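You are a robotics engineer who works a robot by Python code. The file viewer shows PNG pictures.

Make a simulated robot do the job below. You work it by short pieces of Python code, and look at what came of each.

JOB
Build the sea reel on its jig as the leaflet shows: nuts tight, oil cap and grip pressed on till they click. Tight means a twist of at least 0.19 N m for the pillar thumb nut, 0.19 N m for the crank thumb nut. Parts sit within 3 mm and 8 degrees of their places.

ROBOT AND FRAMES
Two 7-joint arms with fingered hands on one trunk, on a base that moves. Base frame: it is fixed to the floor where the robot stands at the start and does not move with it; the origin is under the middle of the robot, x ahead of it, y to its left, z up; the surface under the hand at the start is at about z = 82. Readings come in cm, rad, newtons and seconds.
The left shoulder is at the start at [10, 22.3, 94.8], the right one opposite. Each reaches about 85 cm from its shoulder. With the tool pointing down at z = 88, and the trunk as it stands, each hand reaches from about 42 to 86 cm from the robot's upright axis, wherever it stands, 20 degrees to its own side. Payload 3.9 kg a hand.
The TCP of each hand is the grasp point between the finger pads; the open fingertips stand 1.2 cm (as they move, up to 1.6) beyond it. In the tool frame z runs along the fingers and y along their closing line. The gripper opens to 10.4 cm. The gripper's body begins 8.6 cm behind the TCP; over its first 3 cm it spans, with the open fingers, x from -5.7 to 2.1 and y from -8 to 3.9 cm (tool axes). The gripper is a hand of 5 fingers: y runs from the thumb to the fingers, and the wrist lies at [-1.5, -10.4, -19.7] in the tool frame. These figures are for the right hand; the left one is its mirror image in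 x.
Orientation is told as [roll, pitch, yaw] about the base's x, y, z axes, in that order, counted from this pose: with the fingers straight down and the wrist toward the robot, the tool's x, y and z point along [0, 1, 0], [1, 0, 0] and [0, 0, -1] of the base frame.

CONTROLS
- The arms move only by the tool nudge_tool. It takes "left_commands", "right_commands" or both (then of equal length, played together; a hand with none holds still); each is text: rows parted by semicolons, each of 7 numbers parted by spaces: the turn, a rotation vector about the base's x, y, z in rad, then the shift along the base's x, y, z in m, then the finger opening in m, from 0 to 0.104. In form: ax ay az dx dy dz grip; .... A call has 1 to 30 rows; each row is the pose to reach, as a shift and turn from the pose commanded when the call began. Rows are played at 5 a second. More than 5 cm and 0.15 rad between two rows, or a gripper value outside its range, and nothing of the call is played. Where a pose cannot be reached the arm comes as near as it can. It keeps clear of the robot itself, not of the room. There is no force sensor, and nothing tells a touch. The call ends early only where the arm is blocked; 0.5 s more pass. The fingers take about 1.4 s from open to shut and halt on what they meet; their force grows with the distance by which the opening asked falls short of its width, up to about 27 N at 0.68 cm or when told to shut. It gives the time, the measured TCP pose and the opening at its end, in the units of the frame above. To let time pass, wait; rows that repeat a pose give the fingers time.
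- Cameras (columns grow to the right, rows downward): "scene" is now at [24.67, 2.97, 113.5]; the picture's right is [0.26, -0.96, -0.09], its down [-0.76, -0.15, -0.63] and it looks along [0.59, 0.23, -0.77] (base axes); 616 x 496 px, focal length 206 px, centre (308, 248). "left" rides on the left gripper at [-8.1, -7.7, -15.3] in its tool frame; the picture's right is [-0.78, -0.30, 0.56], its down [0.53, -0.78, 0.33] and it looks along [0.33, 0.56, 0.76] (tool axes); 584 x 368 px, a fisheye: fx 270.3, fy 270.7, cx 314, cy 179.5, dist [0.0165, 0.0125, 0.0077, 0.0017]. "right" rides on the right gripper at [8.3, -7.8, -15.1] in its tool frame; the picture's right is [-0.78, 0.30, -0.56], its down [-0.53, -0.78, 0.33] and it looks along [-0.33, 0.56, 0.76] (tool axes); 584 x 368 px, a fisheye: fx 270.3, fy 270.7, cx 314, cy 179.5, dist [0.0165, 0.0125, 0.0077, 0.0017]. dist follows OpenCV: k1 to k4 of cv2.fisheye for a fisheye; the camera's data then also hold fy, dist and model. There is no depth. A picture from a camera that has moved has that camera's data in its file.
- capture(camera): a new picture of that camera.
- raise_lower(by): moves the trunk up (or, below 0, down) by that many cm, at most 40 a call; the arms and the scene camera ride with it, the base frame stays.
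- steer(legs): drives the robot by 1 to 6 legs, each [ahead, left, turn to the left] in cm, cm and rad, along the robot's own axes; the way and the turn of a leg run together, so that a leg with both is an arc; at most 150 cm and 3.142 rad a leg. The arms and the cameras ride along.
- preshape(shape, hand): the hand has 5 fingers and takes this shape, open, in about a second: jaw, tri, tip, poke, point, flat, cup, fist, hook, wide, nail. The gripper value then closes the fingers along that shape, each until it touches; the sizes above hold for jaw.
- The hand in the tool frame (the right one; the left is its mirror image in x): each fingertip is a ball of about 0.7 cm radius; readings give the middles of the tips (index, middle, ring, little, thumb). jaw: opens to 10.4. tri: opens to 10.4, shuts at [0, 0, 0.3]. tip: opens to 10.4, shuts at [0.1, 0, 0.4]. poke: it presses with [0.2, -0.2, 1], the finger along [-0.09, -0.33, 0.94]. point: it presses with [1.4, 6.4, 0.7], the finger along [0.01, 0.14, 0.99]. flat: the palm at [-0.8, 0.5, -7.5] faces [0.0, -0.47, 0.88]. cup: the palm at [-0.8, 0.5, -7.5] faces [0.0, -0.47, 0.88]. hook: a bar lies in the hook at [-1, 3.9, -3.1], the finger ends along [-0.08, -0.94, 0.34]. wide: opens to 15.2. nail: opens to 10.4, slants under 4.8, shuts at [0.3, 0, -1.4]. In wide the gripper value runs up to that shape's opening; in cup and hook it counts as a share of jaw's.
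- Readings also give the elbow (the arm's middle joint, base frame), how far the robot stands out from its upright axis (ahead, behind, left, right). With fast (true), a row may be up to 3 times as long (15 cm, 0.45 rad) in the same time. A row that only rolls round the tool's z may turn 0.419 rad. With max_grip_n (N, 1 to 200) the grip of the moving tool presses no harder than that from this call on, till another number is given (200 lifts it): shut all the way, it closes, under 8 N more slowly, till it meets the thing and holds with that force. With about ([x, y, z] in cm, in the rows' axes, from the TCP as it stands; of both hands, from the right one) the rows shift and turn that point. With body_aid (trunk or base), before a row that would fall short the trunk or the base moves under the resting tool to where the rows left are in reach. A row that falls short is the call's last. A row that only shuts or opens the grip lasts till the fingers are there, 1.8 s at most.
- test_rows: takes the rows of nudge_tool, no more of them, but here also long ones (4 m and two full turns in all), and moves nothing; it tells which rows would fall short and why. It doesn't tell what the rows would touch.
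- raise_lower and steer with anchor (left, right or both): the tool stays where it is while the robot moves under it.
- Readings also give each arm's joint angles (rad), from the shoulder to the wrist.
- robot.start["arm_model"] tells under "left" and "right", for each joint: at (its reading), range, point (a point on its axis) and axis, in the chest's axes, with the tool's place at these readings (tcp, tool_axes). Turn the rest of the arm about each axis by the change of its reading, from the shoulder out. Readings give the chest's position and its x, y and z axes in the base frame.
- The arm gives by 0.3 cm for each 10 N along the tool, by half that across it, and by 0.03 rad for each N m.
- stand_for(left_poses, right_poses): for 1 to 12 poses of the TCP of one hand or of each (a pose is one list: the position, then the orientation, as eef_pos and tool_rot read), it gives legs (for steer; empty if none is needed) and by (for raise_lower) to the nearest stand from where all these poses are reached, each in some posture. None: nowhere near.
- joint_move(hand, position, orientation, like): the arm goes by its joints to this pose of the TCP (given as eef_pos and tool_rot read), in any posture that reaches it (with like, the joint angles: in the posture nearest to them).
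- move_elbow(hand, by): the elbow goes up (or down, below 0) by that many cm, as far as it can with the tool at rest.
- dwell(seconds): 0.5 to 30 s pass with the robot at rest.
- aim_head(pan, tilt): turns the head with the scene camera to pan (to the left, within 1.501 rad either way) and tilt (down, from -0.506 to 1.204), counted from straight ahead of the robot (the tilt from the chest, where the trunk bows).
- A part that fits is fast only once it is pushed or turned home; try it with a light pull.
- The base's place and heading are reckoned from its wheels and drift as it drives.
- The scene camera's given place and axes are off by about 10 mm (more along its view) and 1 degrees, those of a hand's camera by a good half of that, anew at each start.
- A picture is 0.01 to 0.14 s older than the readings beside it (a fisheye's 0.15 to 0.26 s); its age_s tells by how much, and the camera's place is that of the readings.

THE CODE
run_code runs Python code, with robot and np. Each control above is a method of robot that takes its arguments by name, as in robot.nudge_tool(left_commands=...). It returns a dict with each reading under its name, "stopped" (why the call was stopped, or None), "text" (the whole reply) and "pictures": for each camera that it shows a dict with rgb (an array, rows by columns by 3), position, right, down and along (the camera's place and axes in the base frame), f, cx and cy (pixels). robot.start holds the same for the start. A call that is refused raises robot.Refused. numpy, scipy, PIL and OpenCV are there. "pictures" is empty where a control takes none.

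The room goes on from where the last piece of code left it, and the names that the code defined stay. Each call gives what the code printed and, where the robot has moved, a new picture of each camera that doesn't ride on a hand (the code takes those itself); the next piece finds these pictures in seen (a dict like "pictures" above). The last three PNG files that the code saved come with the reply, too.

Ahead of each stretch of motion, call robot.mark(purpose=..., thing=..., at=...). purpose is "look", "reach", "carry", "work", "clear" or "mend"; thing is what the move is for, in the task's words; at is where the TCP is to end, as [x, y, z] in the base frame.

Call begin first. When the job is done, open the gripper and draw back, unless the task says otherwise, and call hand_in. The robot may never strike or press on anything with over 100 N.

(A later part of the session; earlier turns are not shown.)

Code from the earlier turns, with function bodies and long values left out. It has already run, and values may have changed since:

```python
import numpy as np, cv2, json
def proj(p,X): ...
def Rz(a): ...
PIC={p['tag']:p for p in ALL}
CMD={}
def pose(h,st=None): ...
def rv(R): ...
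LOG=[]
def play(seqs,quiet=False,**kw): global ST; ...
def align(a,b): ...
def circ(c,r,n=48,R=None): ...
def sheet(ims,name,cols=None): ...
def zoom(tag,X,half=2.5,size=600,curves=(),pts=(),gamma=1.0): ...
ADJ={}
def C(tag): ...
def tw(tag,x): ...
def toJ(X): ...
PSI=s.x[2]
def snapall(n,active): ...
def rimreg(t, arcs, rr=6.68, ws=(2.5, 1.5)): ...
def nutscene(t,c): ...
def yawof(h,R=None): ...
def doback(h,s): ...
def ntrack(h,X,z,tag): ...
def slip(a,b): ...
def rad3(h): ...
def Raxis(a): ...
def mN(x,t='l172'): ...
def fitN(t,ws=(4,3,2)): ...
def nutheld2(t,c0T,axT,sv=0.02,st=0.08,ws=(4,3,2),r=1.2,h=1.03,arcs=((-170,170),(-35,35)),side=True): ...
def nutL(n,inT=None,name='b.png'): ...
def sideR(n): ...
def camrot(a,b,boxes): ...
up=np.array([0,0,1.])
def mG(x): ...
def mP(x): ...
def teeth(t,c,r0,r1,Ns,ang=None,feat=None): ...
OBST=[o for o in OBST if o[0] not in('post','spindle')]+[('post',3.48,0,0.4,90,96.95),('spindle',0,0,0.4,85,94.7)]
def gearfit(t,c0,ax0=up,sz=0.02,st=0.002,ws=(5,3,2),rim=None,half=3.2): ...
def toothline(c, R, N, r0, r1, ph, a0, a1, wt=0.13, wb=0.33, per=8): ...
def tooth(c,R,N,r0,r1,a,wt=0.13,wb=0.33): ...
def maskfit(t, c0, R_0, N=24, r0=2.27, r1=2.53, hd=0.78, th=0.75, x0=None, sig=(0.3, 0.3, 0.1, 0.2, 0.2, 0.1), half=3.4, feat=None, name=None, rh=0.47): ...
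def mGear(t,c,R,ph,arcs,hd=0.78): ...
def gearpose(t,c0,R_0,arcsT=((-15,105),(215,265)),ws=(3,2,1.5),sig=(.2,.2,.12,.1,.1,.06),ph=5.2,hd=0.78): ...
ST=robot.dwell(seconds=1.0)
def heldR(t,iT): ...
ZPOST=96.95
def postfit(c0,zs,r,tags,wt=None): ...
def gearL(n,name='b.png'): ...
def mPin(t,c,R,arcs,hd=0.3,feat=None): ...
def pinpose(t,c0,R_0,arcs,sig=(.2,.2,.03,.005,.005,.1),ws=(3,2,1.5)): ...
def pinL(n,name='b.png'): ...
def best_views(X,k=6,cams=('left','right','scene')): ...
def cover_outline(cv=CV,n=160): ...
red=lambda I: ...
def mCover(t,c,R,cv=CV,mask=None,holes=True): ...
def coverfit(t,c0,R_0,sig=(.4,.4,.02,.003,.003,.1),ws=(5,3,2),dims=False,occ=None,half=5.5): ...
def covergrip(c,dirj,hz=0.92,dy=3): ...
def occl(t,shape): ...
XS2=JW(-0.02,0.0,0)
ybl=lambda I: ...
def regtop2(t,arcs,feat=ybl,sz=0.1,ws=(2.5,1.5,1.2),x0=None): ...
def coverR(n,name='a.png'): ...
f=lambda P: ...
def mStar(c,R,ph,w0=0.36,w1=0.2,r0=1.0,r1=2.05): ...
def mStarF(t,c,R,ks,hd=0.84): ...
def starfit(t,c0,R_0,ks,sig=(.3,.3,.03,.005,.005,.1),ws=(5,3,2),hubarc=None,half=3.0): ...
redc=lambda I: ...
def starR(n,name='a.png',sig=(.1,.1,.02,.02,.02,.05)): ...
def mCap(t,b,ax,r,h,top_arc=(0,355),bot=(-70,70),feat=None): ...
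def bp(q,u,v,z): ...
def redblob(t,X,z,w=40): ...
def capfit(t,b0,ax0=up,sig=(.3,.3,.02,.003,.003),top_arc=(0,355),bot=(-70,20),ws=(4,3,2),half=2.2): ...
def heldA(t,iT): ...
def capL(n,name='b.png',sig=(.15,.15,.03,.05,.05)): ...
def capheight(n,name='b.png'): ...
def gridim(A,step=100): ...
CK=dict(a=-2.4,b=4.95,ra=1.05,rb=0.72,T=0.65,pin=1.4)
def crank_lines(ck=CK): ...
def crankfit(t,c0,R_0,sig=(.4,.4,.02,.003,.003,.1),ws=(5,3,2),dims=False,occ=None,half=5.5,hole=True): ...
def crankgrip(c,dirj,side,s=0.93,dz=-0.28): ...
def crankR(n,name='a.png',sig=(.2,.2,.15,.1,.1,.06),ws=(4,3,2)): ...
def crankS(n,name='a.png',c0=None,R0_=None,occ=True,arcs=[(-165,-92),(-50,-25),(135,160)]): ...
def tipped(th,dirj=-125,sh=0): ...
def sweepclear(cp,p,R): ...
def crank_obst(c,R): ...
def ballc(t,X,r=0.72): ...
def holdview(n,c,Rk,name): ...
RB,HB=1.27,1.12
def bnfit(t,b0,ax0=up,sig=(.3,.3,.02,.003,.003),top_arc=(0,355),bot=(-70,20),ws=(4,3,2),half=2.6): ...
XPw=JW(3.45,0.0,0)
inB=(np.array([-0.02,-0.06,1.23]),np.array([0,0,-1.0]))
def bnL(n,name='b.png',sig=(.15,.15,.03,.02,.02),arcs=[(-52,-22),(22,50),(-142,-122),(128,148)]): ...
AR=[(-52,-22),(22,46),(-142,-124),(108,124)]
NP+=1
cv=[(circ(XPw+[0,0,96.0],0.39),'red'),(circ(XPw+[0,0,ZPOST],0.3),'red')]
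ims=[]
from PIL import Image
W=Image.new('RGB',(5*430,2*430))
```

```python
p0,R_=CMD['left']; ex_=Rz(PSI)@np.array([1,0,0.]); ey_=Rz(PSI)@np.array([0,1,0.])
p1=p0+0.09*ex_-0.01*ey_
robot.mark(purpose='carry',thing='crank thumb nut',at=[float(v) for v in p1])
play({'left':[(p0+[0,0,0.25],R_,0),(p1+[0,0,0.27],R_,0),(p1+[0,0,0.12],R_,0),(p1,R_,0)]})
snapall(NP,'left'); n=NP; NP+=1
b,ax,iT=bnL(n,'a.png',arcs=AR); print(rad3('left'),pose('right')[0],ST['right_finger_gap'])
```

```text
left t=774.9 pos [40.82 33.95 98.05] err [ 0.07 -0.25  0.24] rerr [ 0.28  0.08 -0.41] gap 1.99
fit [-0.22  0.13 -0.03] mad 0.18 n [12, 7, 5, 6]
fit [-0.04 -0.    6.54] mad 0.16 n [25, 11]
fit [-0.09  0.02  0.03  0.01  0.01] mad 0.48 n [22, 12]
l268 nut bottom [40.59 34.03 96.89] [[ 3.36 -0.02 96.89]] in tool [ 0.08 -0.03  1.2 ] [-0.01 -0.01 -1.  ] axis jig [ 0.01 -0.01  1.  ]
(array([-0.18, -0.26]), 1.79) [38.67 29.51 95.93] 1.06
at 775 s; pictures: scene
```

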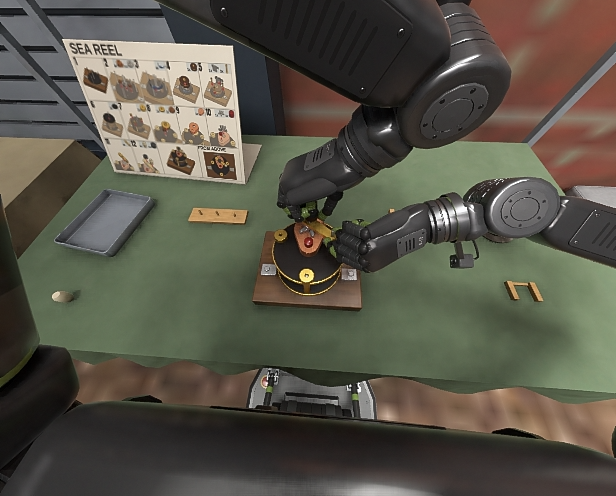

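View /workdir/runs/start0/a.png

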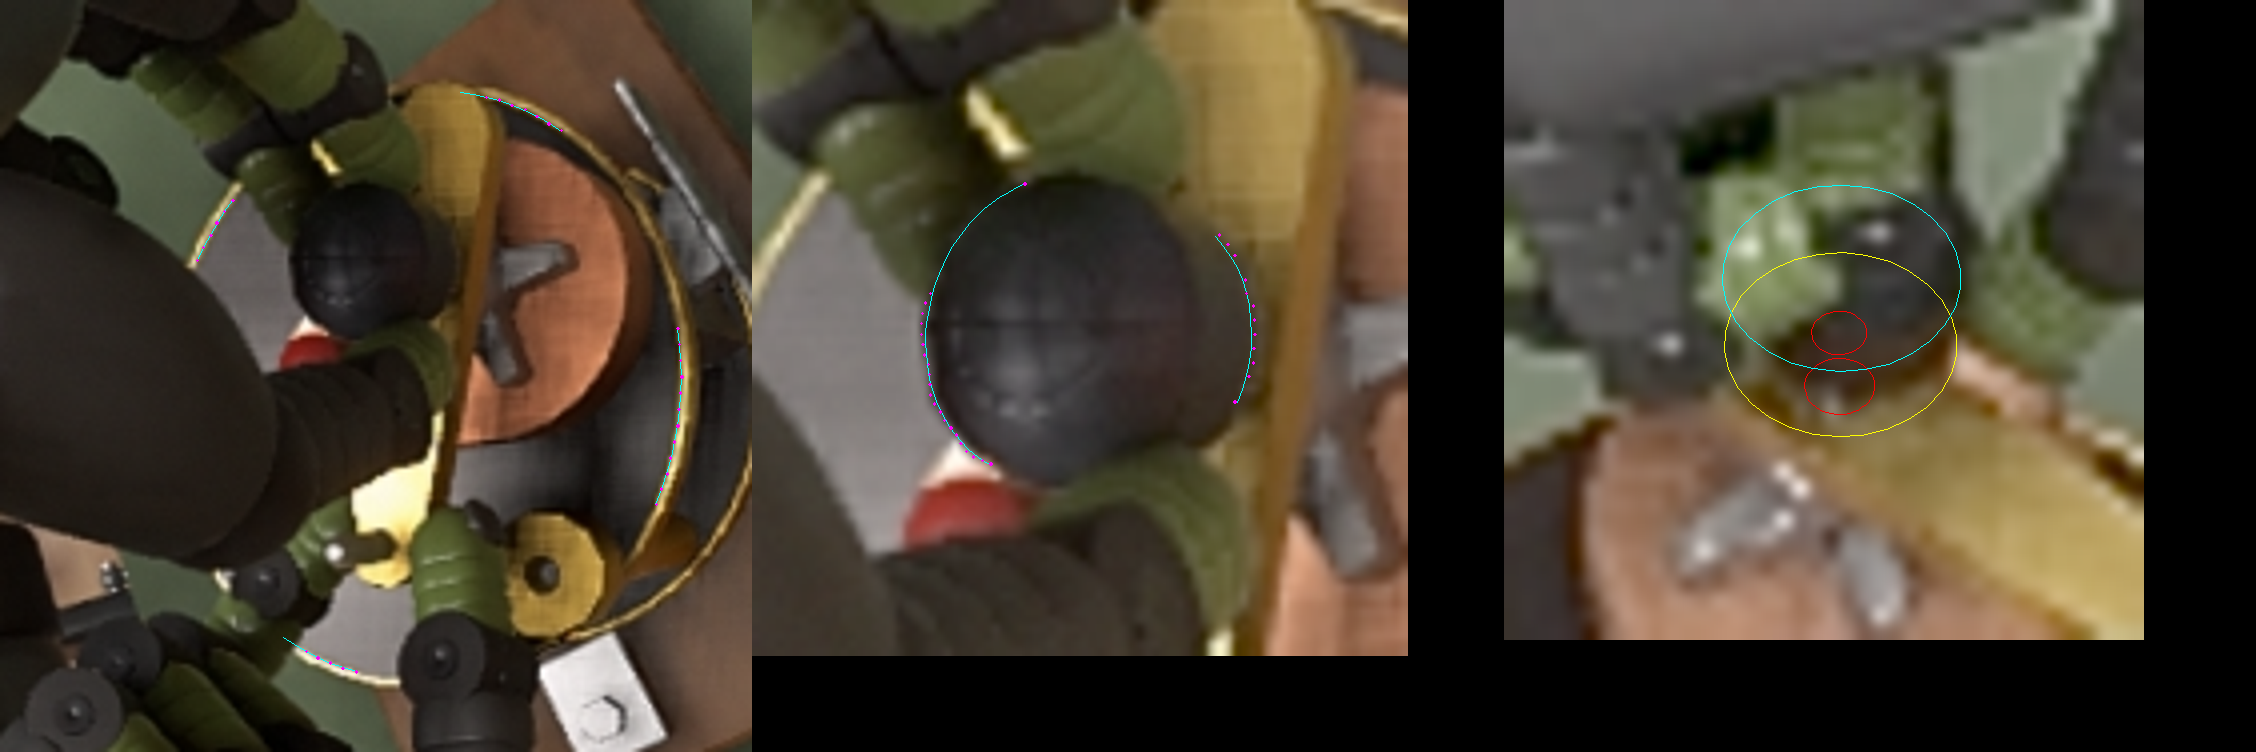

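```python
ims=[];ims2=[]
for t in ['s261','s262','s265','s267','s268']:
    rimreg(t,[(90,165),(195,230)])
    q=C(t); d=q['position']-(XPw+[0,0,96.5]); print(t,q['position'],ADJ.get(t),'az',np.degrees(np.arctan2(d[1],d[0])-PSI).round(),'el',np.degrees(np.arctan2(d[2],np.hypot(*d[:2]))).round(),'dist',np.linalg.norm(d).round(1))
    cv=[(circ(XPw+[0,0,96.0],0.39),'red'),(circ(XPw+[0,0,ZPOST],0.3),'red'),(circ(XS2+[0,0,95.0],0.9),'cyan')]
    ims.append(zoom(t,XPw+[0,0,96],3.2,480,gamma=0.6)); ims2.append(zoom(t,XPw+[0,0,96],3.2,480,curves=cv,gamma=0.6))
sheet(ims+ims2,'a.png',5)
```

```text
fit [-0.06  0.    6.55] mad 0.12 n [25, 11]
s261 [ 18.71  29.04 125.47] [-0.06  0.    0.  ] az -177.0 el 52.0 dist 36.7
fit [-0.07  0.01  6.54] mad 0.09 n [25, 11]
s262 [ 18.8   28.84 125.62] [-0.07  0.01  0.  ] az -176.0 el 52.0 dist 36.8
fit [-0.05 -0.    6.54] mad 0.10 n [25, 11]
s265 [ 18.78  28.8  125.54] [-0.05 -0.    0.  ] az -176.0 el 52.0 dist 36.7
fit [-0.05 -0.01  6.54] mad 0.13 n [25, 11]
s267 [ 18.74  28.77 125.56] [-0.05 -0.01  0.  ] az -176.0 el 52.0 dist 36.8
fit [-0.04 -0.    6.54] mad 0.16 n [25, 11]
s268 [ 18.76  28.8  125.55] [-0.04 -0.    0.  ] az -176.0 el 52.0 dist 36.8
at 775 s; pictures: none, as the robot has not moved
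```

View /workdir/runs/start0/a.png

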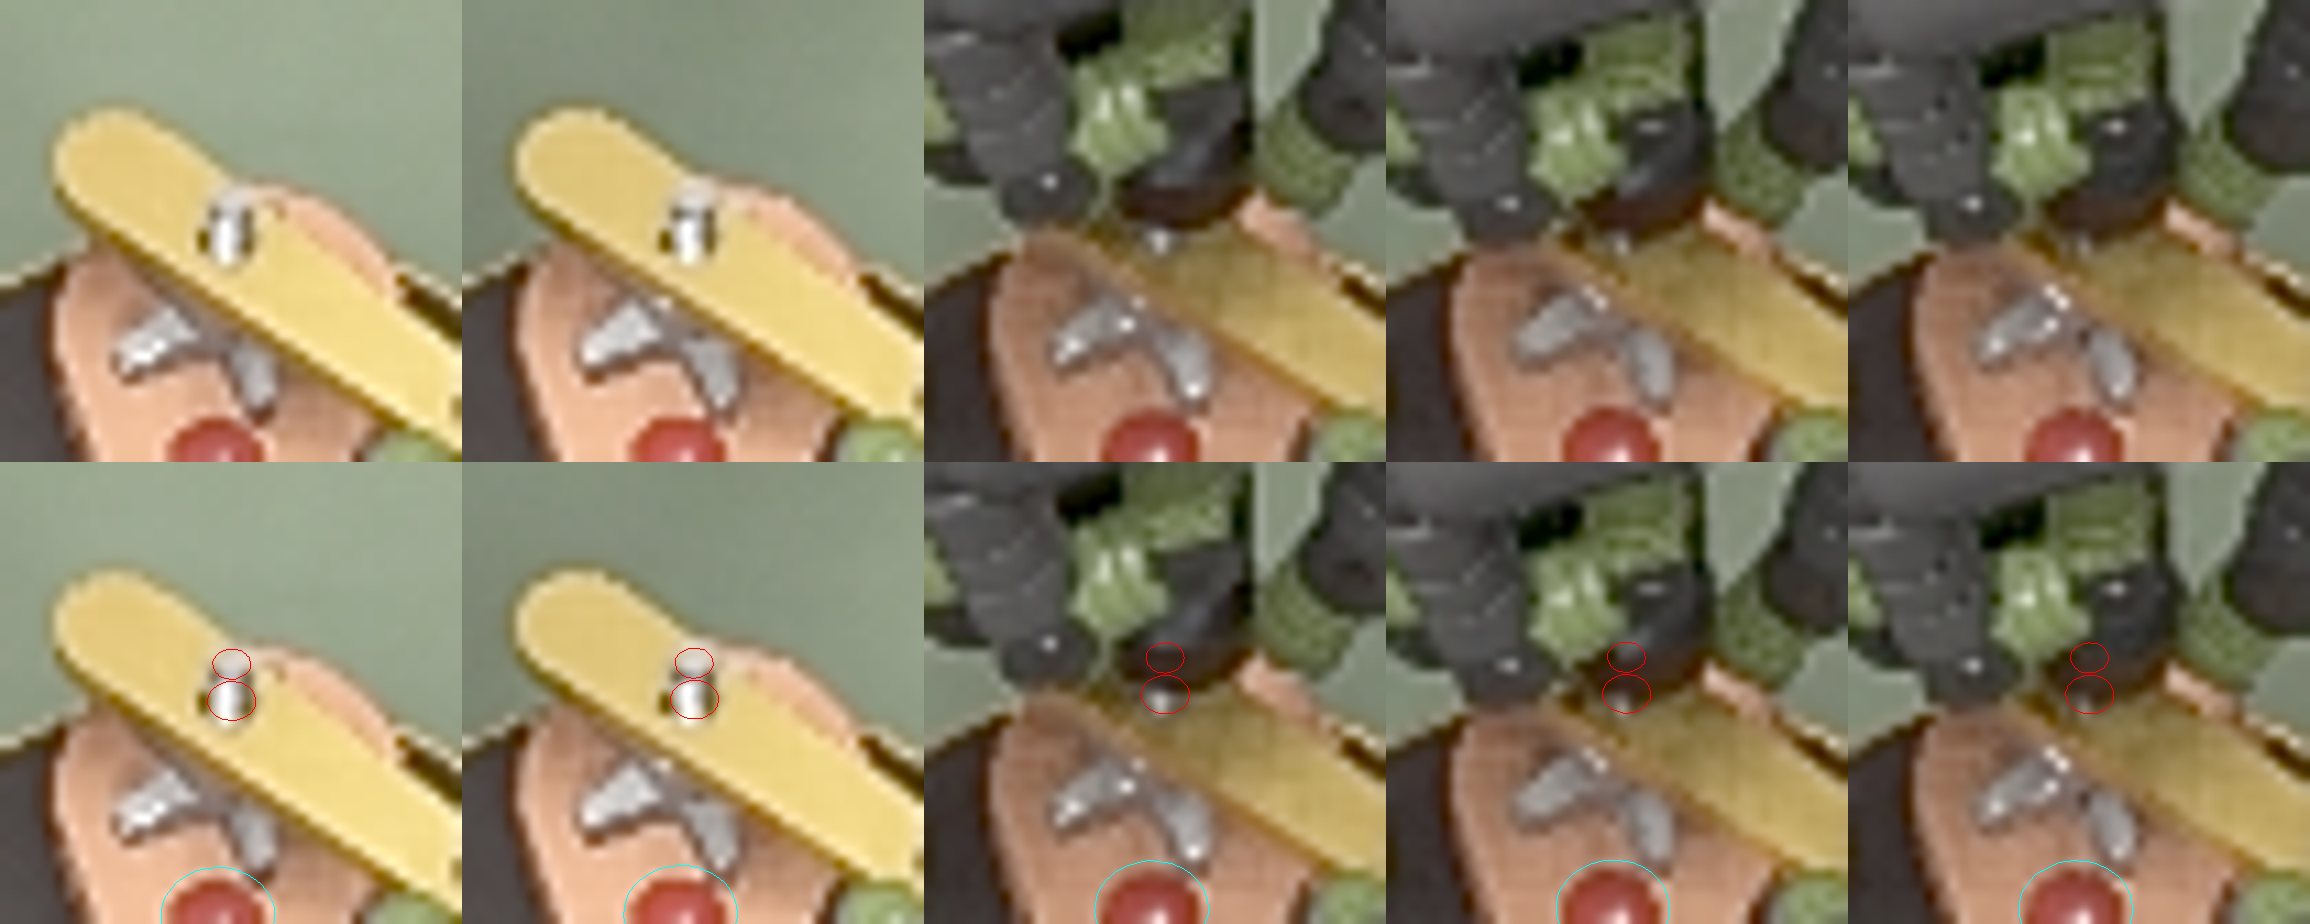

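```python
ims=[]
for t in ['l265','l268']:
    c,R,iT,im=crankfit(t,XPw+[0,0,96.0],Rz(PSI+np.radians(-125)),sig=(.2,.2,.01,.02,.02,.05),ws=(3,2,1.5),occ=occl(t,'tri'),half=5.0,hole=False)
    ims.append(im)
ims.append(zoom('l268',XPw+[0,0,96.3],5,850,gamma=0.7))
sheet(ims,'a.png'); print(CK)
```

```text
fit [ 0.02  0.09 -0.    0.01  0.   -0.02] mad 0.33 n [12, 4, 3, 9, 26]
l265 hole [40.69 34.15 96.  ] [[ 3.48  0.09 96.  ]] dir -126.2 axis [-0.   -0.01  1.  ] [-0.08  0.1   2.75]
fit [ 0.04  0.07 -0.    0.02  0.01 -0.02] mad 0.28 n [11, 6, 2, 8, 7, 14]
l268 hole [40.72 34.12 96.  ] [[ 3.5   0.06 96.  ]] dir -126.2 axis [ 0.01 -0.02  1.  ] [-0.06  0.06  2.09]
{'a': -2.37, 'b': 4.98, 'ra': 1.06, 'rb': 0.74, 'T': 0.6, 'pin': 1.35}
at 775 s; pictures: none, as the robot has not moved
```

View /workdir/runs/start0/a.png

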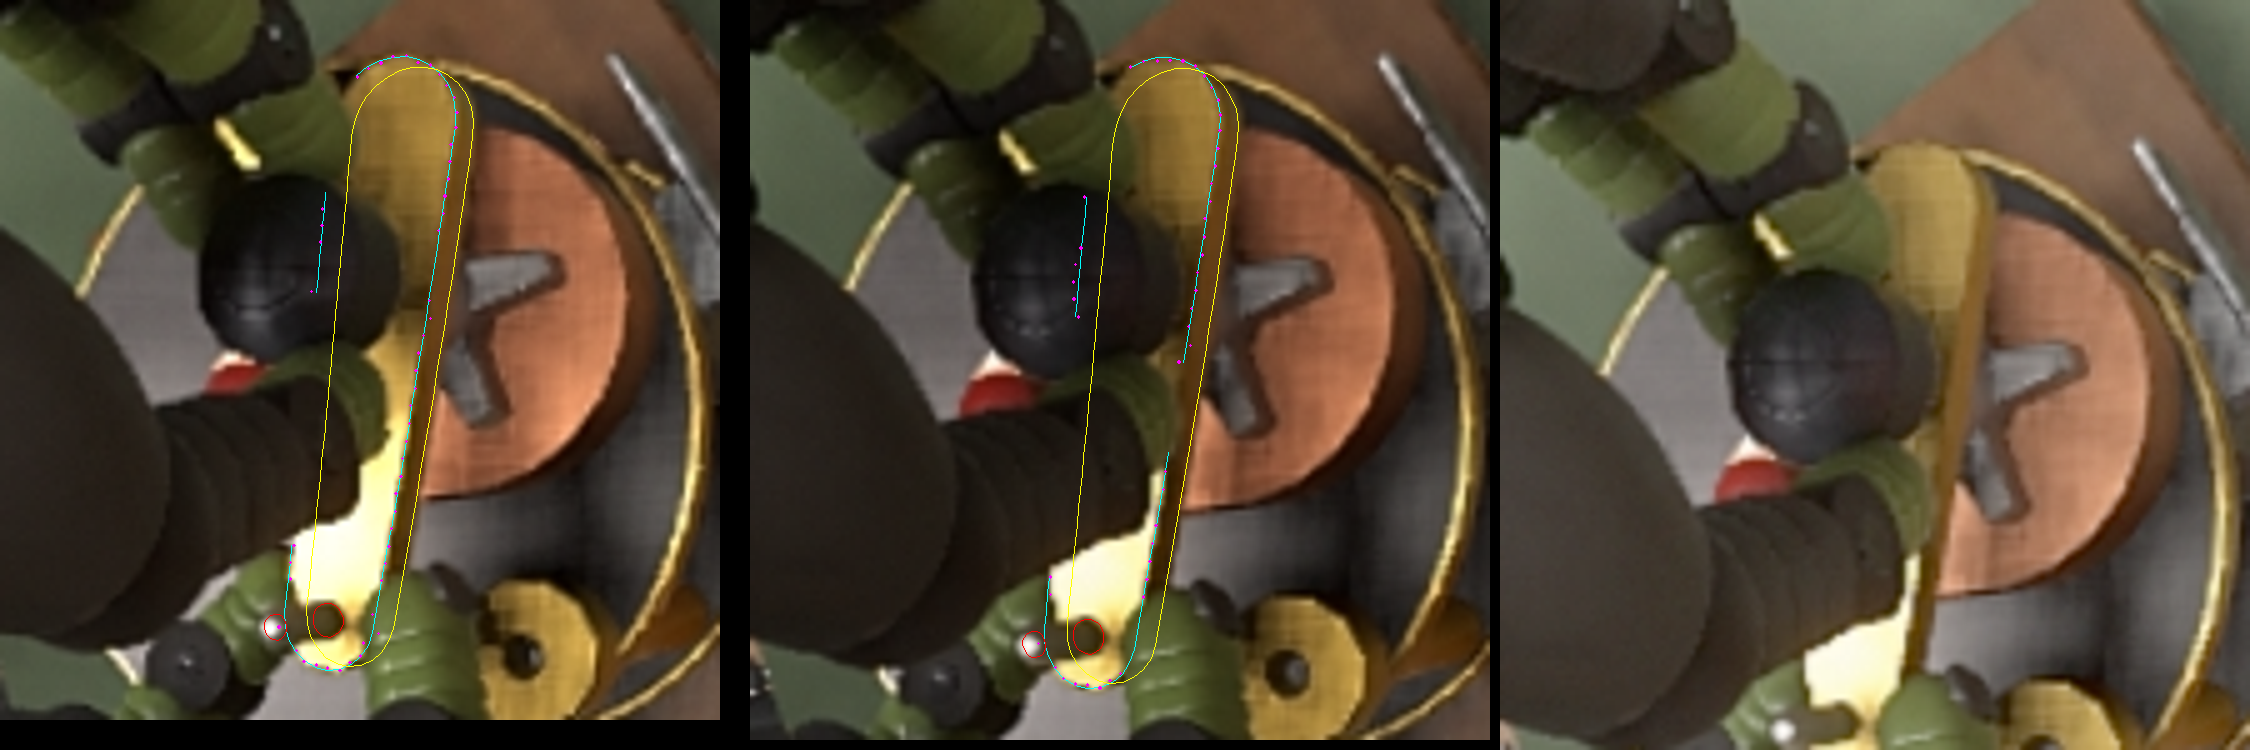

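```python
p0,R_=CMD['left']
p1=p0+0.06*ex_+0.12*ey_
robot.mark(purpose='carry',thing='crank thumb nut',at=[float(v) for v in p1])
play({'left':[(p0+[0,0,0.28],R_,0),(p1+[0,0,0.3],R_,0),(p1+[0,0,0.13],R_,0),(p1,R_,0)]})
snapall(NP,'left'); n=NP; NP+=1
b,ax,iT=bnL(n,'a.png',arcs=AR); print(rad3('left'),pose('right')[0],ST['right_finger_gap'])
t='l%d'%n
c,R,iT_,im=crankfit(t,XPw+[0,0,96.0],Rz(PSI+np.radians(-125)),sig=(.2,.2,.01,.02,.02,.05),ws=(3,2,1.5),occ=occl(t,'tri'),half=5.0,hole=False)
```

```text
left t=775.9 pos [40.94 34.2  98.02] err [ 0.15 -0.13  0.21] rerr [ 0.28  0.08 -0.41] gap 1.98
fit [-0.17  0.04 -0.01] mad 0.17 n [12, 8, 5, 6]
fit [-0.05 -0.    6.54] mad 0.10 n [25, 11]
fit [-0.11 -0.01  0.03  0.01  0.01] mad 0.46 n [23, 10]
l269 nut bottom [40.63 34.08 96.87] [[ 3.41  0.03 96.87]] in tool [ 0.1  -0.05  1.2 ] [-0.01 -0.01 -1.  ] axis jig [ 0.01 -0.01  1.  ]
(array([-0.18, -0.26]), 1.79) [38.68 29.49 95.93] 1.01
fit [ 0.06  0.07 -0.   -0.   -0.   -0.02] mad 0.26 n [9, 5, 2, 7, 6, 12]
l269 hole [40.73 34.12 96.  ] [[ 3.52  0.06 96.  ]] dir -126.0 axis [-0.  0.  1.] [-0.01 -0.02  2.07]
at 776 s; pictures: scene
```

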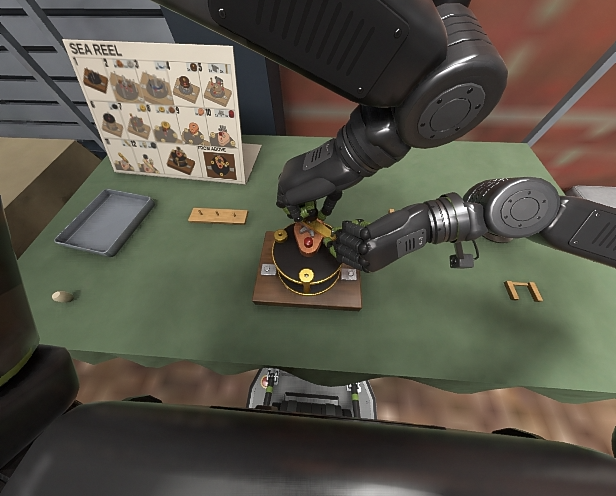

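View /workdir/runs/start0/a.png

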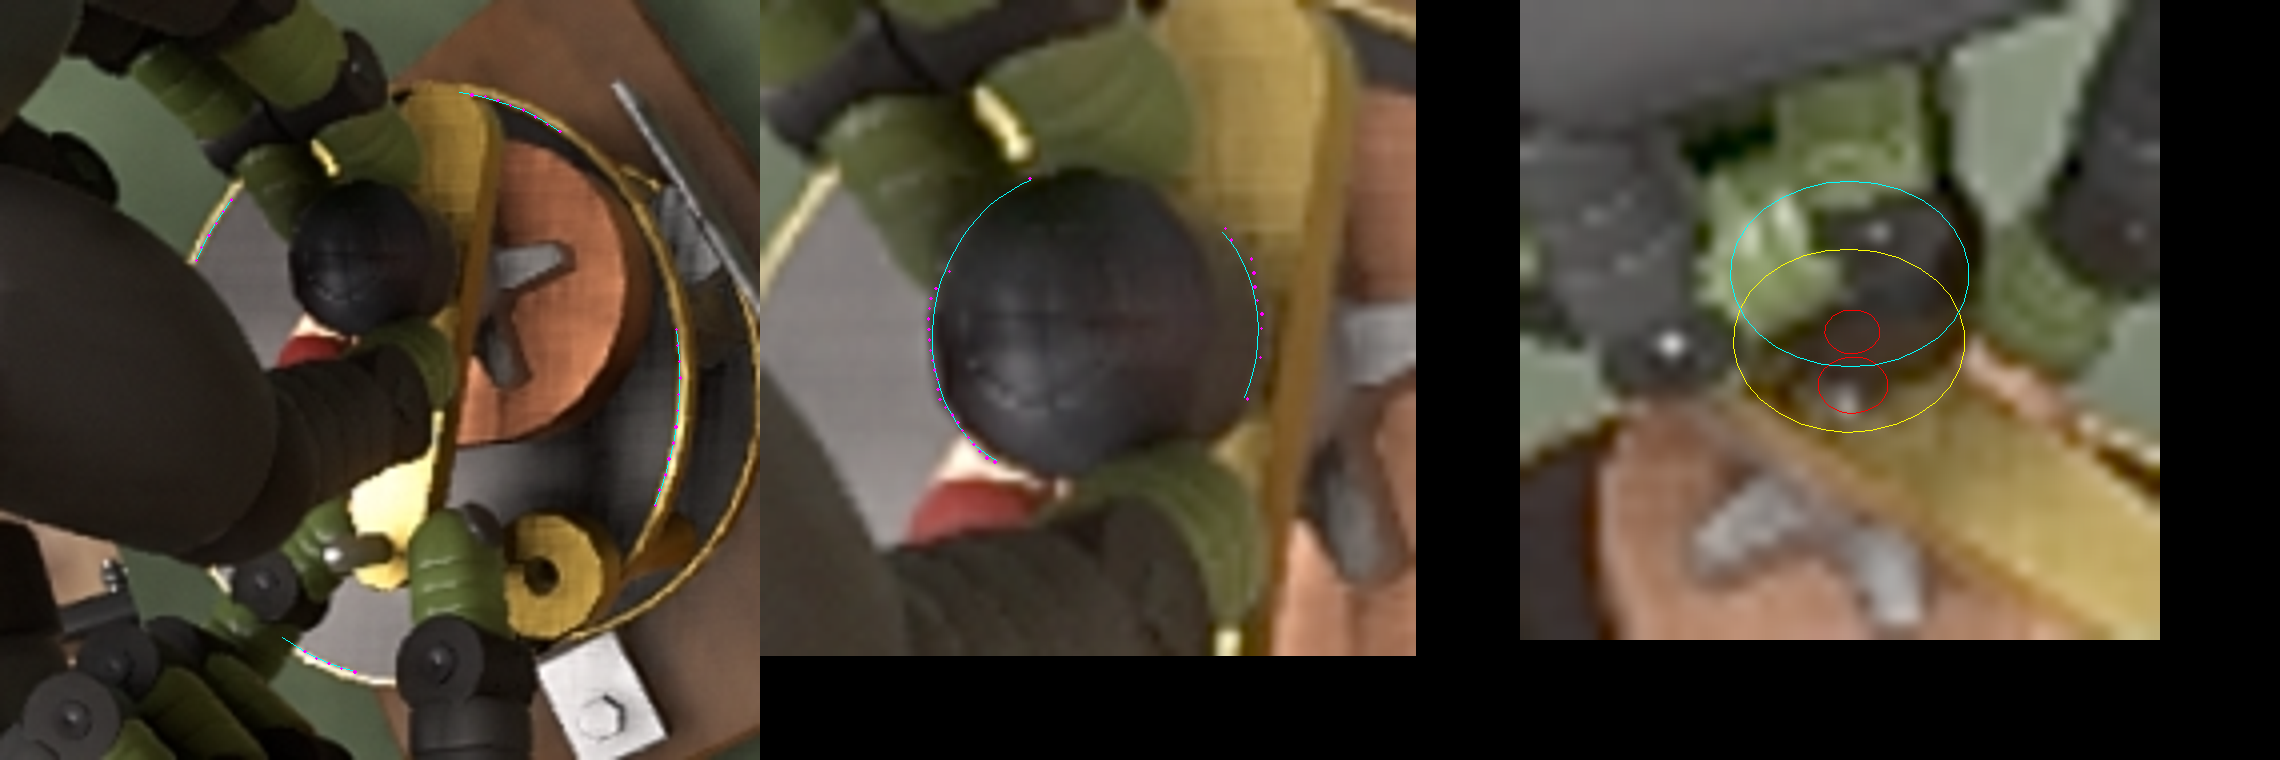

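```python
print([ (o[0] if isinstance(o,(tuple,list)) else o) for o in OBST][:60])
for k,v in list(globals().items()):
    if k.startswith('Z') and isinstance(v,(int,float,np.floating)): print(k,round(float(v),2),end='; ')
print()
for l in LOG:
    j=toJ(l[3][0])[0]
    for nm,c in [('front',(-5.8,0)),('right',(1.98,-5.45)),('left',(1.95,5.4))]:
        if np.hypot(j[0]-c[0],j[1]-c[1])<0.8 and 92.5<j[2]<95.2 and l[0]>250:
            print(nm,l[0],l[1],'cmdz',round(l[2][0][2],2),'z',round(j[2],2),'yaw',round(yawof(l[1],l[2][1])),'gap',l[4]) if l[0]<480 else None
```

```text
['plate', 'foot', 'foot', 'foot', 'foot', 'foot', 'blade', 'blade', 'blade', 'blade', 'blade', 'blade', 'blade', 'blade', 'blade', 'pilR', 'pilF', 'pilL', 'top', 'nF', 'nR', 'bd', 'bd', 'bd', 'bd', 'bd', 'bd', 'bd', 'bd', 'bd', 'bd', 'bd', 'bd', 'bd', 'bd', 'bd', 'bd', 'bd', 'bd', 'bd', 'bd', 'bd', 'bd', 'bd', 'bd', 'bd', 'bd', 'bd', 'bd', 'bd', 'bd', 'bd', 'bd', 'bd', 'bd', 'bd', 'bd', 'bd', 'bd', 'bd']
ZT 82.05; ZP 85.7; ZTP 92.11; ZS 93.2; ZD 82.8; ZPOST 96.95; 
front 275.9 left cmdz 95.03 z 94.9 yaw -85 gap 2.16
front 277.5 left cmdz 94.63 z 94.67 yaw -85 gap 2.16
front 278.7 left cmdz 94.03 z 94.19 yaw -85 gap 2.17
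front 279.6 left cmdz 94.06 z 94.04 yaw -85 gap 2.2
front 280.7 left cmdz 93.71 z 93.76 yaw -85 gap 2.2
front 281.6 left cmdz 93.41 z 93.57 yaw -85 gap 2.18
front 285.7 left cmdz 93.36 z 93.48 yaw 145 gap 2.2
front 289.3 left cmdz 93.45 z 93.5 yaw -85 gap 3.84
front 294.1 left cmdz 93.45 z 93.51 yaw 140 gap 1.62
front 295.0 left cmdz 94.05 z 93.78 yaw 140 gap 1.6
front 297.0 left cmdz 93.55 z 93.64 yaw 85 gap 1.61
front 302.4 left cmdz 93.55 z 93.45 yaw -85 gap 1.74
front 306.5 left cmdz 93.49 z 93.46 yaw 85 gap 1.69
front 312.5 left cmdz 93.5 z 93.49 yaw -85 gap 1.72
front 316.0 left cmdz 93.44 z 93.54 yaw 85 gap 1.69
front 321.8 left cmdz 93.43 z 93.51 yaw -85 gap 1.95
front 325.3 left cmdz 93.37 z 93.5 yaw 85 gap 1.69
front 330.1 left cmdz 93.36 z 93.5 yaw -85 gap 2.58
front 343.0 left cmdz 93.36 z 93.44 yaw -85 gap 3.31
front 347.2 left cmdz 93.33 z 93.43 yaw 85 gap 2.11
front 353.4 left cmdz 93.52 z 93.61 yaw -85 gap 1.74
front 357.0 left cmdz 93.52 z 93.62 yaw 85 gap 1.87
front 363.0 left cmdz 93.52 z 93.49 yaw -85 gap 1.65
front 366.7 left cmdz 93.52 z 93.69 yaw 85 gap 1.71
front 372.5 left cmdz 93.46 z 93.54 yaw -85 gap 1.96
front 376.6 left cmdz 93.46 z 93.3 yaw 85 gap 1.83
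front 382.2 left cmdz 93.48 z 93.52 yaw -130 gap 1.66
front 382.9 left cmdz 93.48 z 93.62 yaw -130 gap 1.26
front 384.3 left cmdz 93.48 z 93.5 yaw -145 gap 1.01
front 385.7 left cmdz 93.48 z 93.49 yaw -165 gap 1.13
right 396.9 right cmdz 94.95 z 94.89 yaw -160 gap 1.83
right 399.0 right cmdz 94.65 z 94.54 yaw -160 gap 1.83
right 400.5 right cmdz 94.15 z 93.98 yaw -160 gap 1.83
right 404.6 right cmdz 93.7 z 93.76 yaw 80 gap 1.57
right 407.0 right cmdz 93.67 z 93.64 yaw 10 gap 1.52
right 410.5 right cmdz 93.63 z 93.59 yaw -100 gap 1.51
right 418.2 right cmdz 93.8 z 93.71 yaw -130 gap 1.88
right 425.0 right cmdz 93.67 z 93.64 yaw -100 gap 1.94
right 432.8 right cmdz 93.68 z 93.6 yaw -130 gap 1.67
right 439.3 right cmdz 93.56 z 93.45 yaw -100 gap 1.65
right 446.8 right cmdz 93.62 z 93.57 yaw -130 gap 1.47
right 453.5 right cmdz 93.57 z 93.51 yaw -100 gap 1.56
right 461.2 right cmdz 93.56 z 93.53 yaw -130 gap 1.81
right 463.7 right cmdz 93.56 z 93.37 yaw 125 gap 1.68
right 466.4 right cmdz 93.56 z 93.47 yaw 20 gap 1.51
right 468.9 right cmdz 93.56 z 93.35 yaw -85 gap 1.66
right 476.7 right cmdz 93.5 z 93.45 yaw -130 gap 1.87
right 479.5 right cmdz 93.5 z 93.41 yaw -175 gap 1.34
at 776 s; pictures: none, as the robot has not moved
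```

```python
XB=pose('left',PIC['l263']['st'])[0].copy(); XB[2]=82.6
print(XB,RB,HB)
L=[]
for t,p in PIC.items():
    try:
        q=C(t); uv=proj(q,XB)[0]; H,W=q['rgb'].shape[:2]; d=q['position']-XB
        if 10<uv[0]<W-10 and 10<uv[1]<H-10 and np.dot(-d,q['along'])>0 and p['st']['time_s']<767:
            L.append((np.linalg.norm(d)/q['f'],t,np.degrees(np.arctan2(d[2],np.hypot(*d[:2]))),np.linalg.norm(d)))
    except Exception as e: pass
L.sort(); print([(t,round(e),round(d)) for _,t,e,d in L[:50]])
L2=sorted([l for l in L if l[3]<45],key=lambda l:l[2]); print([(t,round(e),round(d)) for _,t,e,d in L2[:30]])
```

```text
[65.96 33.79 82.6 ] 1.27 1.12
[('r41', 80, 15), ('r40', 79, 15), ('r39', 81, 17), ('r42', 81, 18), ('l263', 56, 18), ('l262', 59, 20), ('r24', 54, 24), ('r32', 33, 27), ('r31', 33, 27), ('r30', 33, 27), ('r33', 33, 27), ('r34', 33, 27), ('r97', 43, 28), ('r98', 43, 28), ('r99', 44, 29), ('r96', 46, 29), ('r157', 52, 34), ('l46', 25, 35), ('l45', 25, 35), ('l43', 25, 35), ('l47', 25, 35), ('l44', 25, 35), ('l61', 25, 35), ('l60', 25, 35), ('l50', 25, 35), ('l53', 25, 35), ('l54', 25, 35), ('l48', 25, 35), ('l55', 25, 35), ('l38', 25, 35), ('l36', 25, 35), ('l37', 25, 35), ('l35', 25, 35), ('l42', 25, 35), ('l39', 25, 35), ('l40', 25, 35), ('r29', 55, 39), ('r105', 42, 40), ('r95', 37, 40), ('r94', 38, 40), ('r76', 38, 40), ('r77', 38, 40), ('r79', 38, 40), ('r80', 38, 40), ('r83', 38, 40), ('r81', 38, 40), ('r82', 38, 40), ('r93', 38, 40), ('r78', 38, 40), ('r87', 38, 40)]
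[('l5b', 22, 45), ('l5', 22, 45), ('l6', 22, 45), ('l42', 25, 35), ('l40', 25, 35), ('l39', 25, 35), ('l47', 25, 35), ('l43', 25, 35), ('l45', 25, 35), ('l46', 25, 35), ('l44', 25, 35), ('l35', 25, 35), ('l50', 25, 35), ('l53', 25, 35), ('l54', 25, 35), ('l55', 25, 35), ('l60', 25, 35), ('l61', 25, 35), ('l36', 25, 35), ('l48', 25, 35), ('l37', 25, 35), ('l38', 25, 35), ('l76', 26, 42), ('r208', 26, 41), ('r197', 26, 41), ('r183', 26, 41), ('r184', 26, 41), ('r196', 26, 41), ('r212', 26, 41), ('r195', 26, 41)]
at 776 s; pictures: none, as the robot has not moved
```

```python
ims=[]
for t in ['r41','l262','l263','r24','r32','r97','l46','l5','r208','r157']:
    ims.append(zoom(t,XB,2.6,440,gamma=0.55))
sheet(ims,'a.png',5)
```

```text
at 776 s; pictures: none, as the robot has not moved
```

View /workdir/runs/start0/a.png

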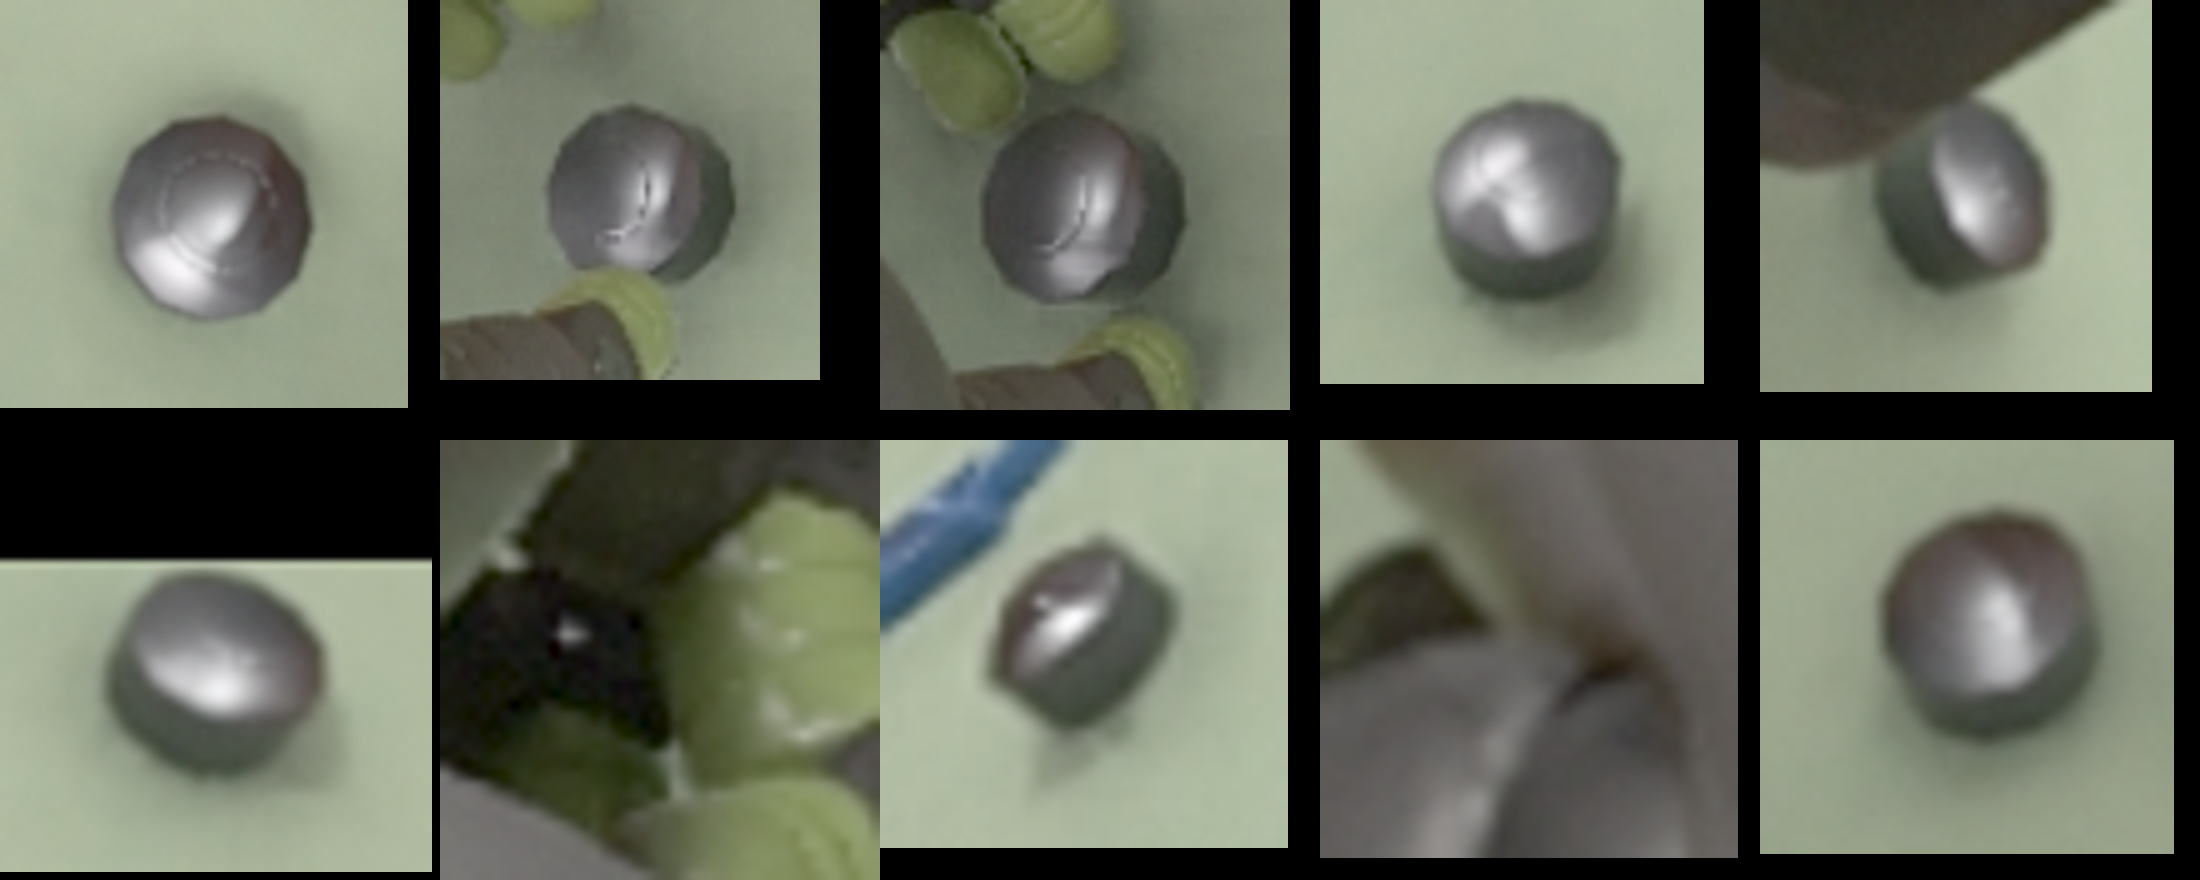

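```python
ims=[]
for n in (265,269):
    tl,ts='l%d'%n,'s%d'%n
    b,ax,iT,im=bnfit(tl,*heldA(tl,inB),sig=(.15,.15,.03,.01,.01),top_arc=(120,260),bot=(-10,60),ws=(3,2,1.5))
    u=C(tl)['position']-b; u/=np.linalg.norm(u)
    ims.append(zoom(ts,XPw+[0,0,97.3],2.6,520,gamma=0.5))
    for s in (0.25,0.45,0.65):
        bb=b+s*u; r=RB*(1-s/18); print(n,s,toJ(bb))
        ims.append(zoom(ts,XPw+[0,0,97.3],2.6,520,curves=[(circ(bb,r,30),'yellow'),(circ(bb+1.0*up,r,30),'cyan')],gamma=0.5))
sheet(ims,'a.png',4)
print(ST['left_fingertips'])
```

```text
fit [ 0.02 -0.01 -0.   -0.   -0.  ] mad 0.18 n [23, 14]
l265 nut bottom [40.66 33.97 97.51] [[ 3.43 -0.08 97.51]] in tool [-0.04 -0.07  1.23] [ 0.  0. -1.] axis jig [ 0. -0.  1.]
265 0.25 [[ 3.52 -0.18 97.72]]
265 0.45 [[ 3.6  -0.26 97.89]]
265 0.65 [[ 3.68 -0.34 98.06]]
fit [-0.12  0.01  0.03  0.    0.  ] mad 0.46 n [23, 10]
l269 nut bottom [40.63 34.09 96.87] [[ 3.41  0.04 96.87]] in tool [ 0.1  -0.04  1.2 ] [-0. -0. -1.] axis jig [ 0.01 -0.01  1.  ]
269 0.25 [[ 3.51 -0.06 97.08]]
269 0.45 [[ 3.59 -0.14 97.25]]
269 0.65 [[ 3.66 -0.21 97.41]]
[[-0.87, 1.38, 0.38], [0.86, 1.19, 0.29], [2.55, -0.38, -6.66], [3.63, -0.61, -6.98], [0.01, -2.04, 0.42]]
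at 776 s; pictures: none, as the robot has not moved
```

View /workdir/runs/start0/a.png

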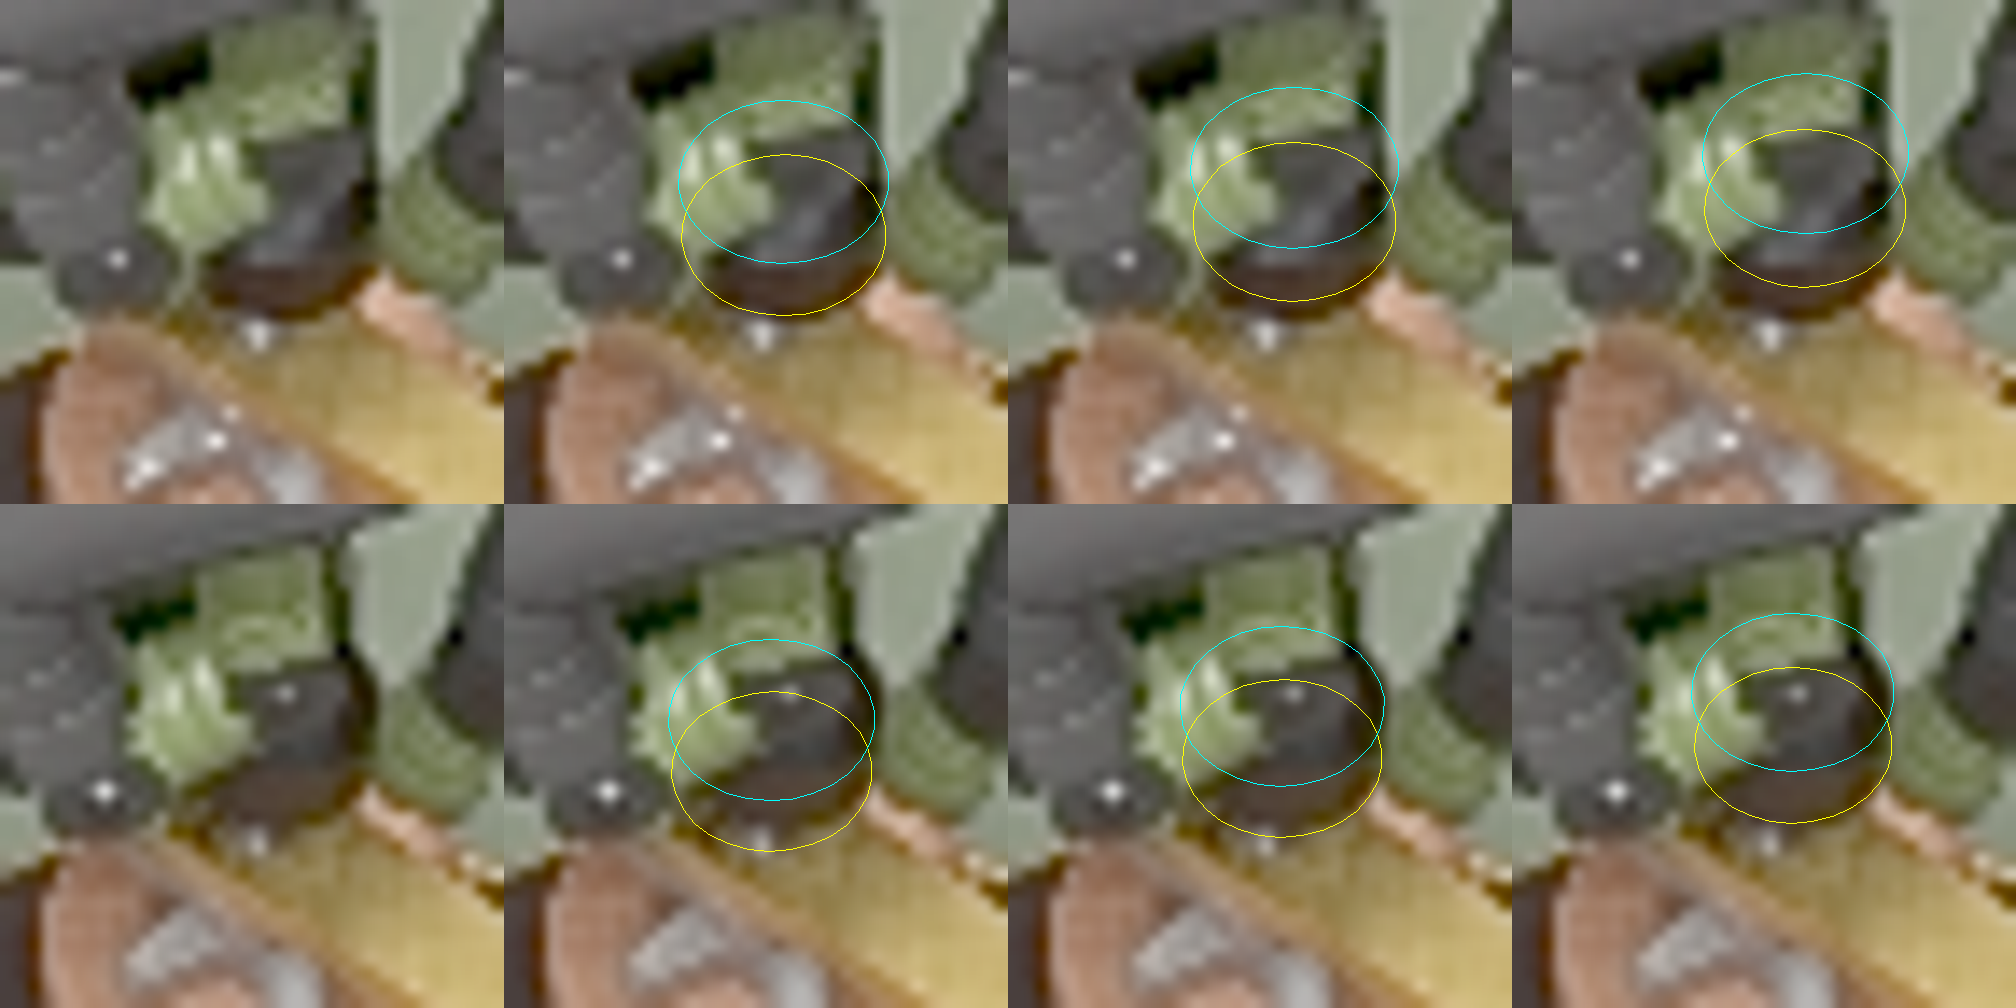

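```python
p0,R_=CMD['left']
p1=p0-0.16*ex_+0.13*ey_+[0,0,0.62]
robot.mark(purpose='mend',thing='crank thumb nut',at=[float(v) for v in p1])
play({'left':[(p0+[0,0,0.4],R_,0),(p1,R_,0),(p1,R_,0)]})
snapall(NP,'left'); n=NP; NP+=1
t='l%d'%n
regtop2(t,AR,feat=redc,ws=(6,3,1.5)); rimreg('s%d'%n,[(90,165),(195,230)])
c,R,iT_,im=crankfit(t,XPw+[0,0,96.0],Rz(PSI+np.radians(-125)),sig=(.2,.2,.01,.02,.02,.05),ws=(3,2,1.5),occ=occl(t,'tri'),half=5.0,hole=False)
print(rad3('left'),ST['left_fingertips'])
ims=[]
for t in ['l264','l265','l269','l%d'%n]:
    ims.append(zoom(t,tw(t,np.array([0,0,0.6])),2.0,560,gamma=0.45))
for t in ['s265','s267','s269','s%d'%n]:
    ims.append(zoom(t,XPw+[0,0,97.3],2.6,560,gamma=0.5))
sheet(ims,'a.png',4)
```

```text
left t=776.7 pos [40.67 34.38 98.62] err [ 0.06 -0.05  0.19] rerr [ 0.21  0.25 -0.35] gap 2.0
fit [-0.08  0.04 -0.1 ] mad 0.14 n [12, 7, 5, 6]
fit [-0.05 -0.    6.54] mad 0.15 n [25, 11]
fit [ 0.06  0.08 -0.    0.   -0.01 -0.02] mad 0.30 n [9, 3, 4, 8, 22]
l270 hole [40.73 34.14 96.  ] [[ 3.52  0.07 96.  ]] dir -126.0 axis [-0.01 -0.    1.  ] [-0.11 -0.26  2.37]
(array([ 0.05, -0.22]), 1.84) [[-0.87, 1.38, 0.38], [0.93, 1.4, 0.29], [2.55, -0.38, -6.66], [3.63, -0.61, -6.98], [-0.05, -2.06, 0.27]]
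at 777 s; pictures: scene
```

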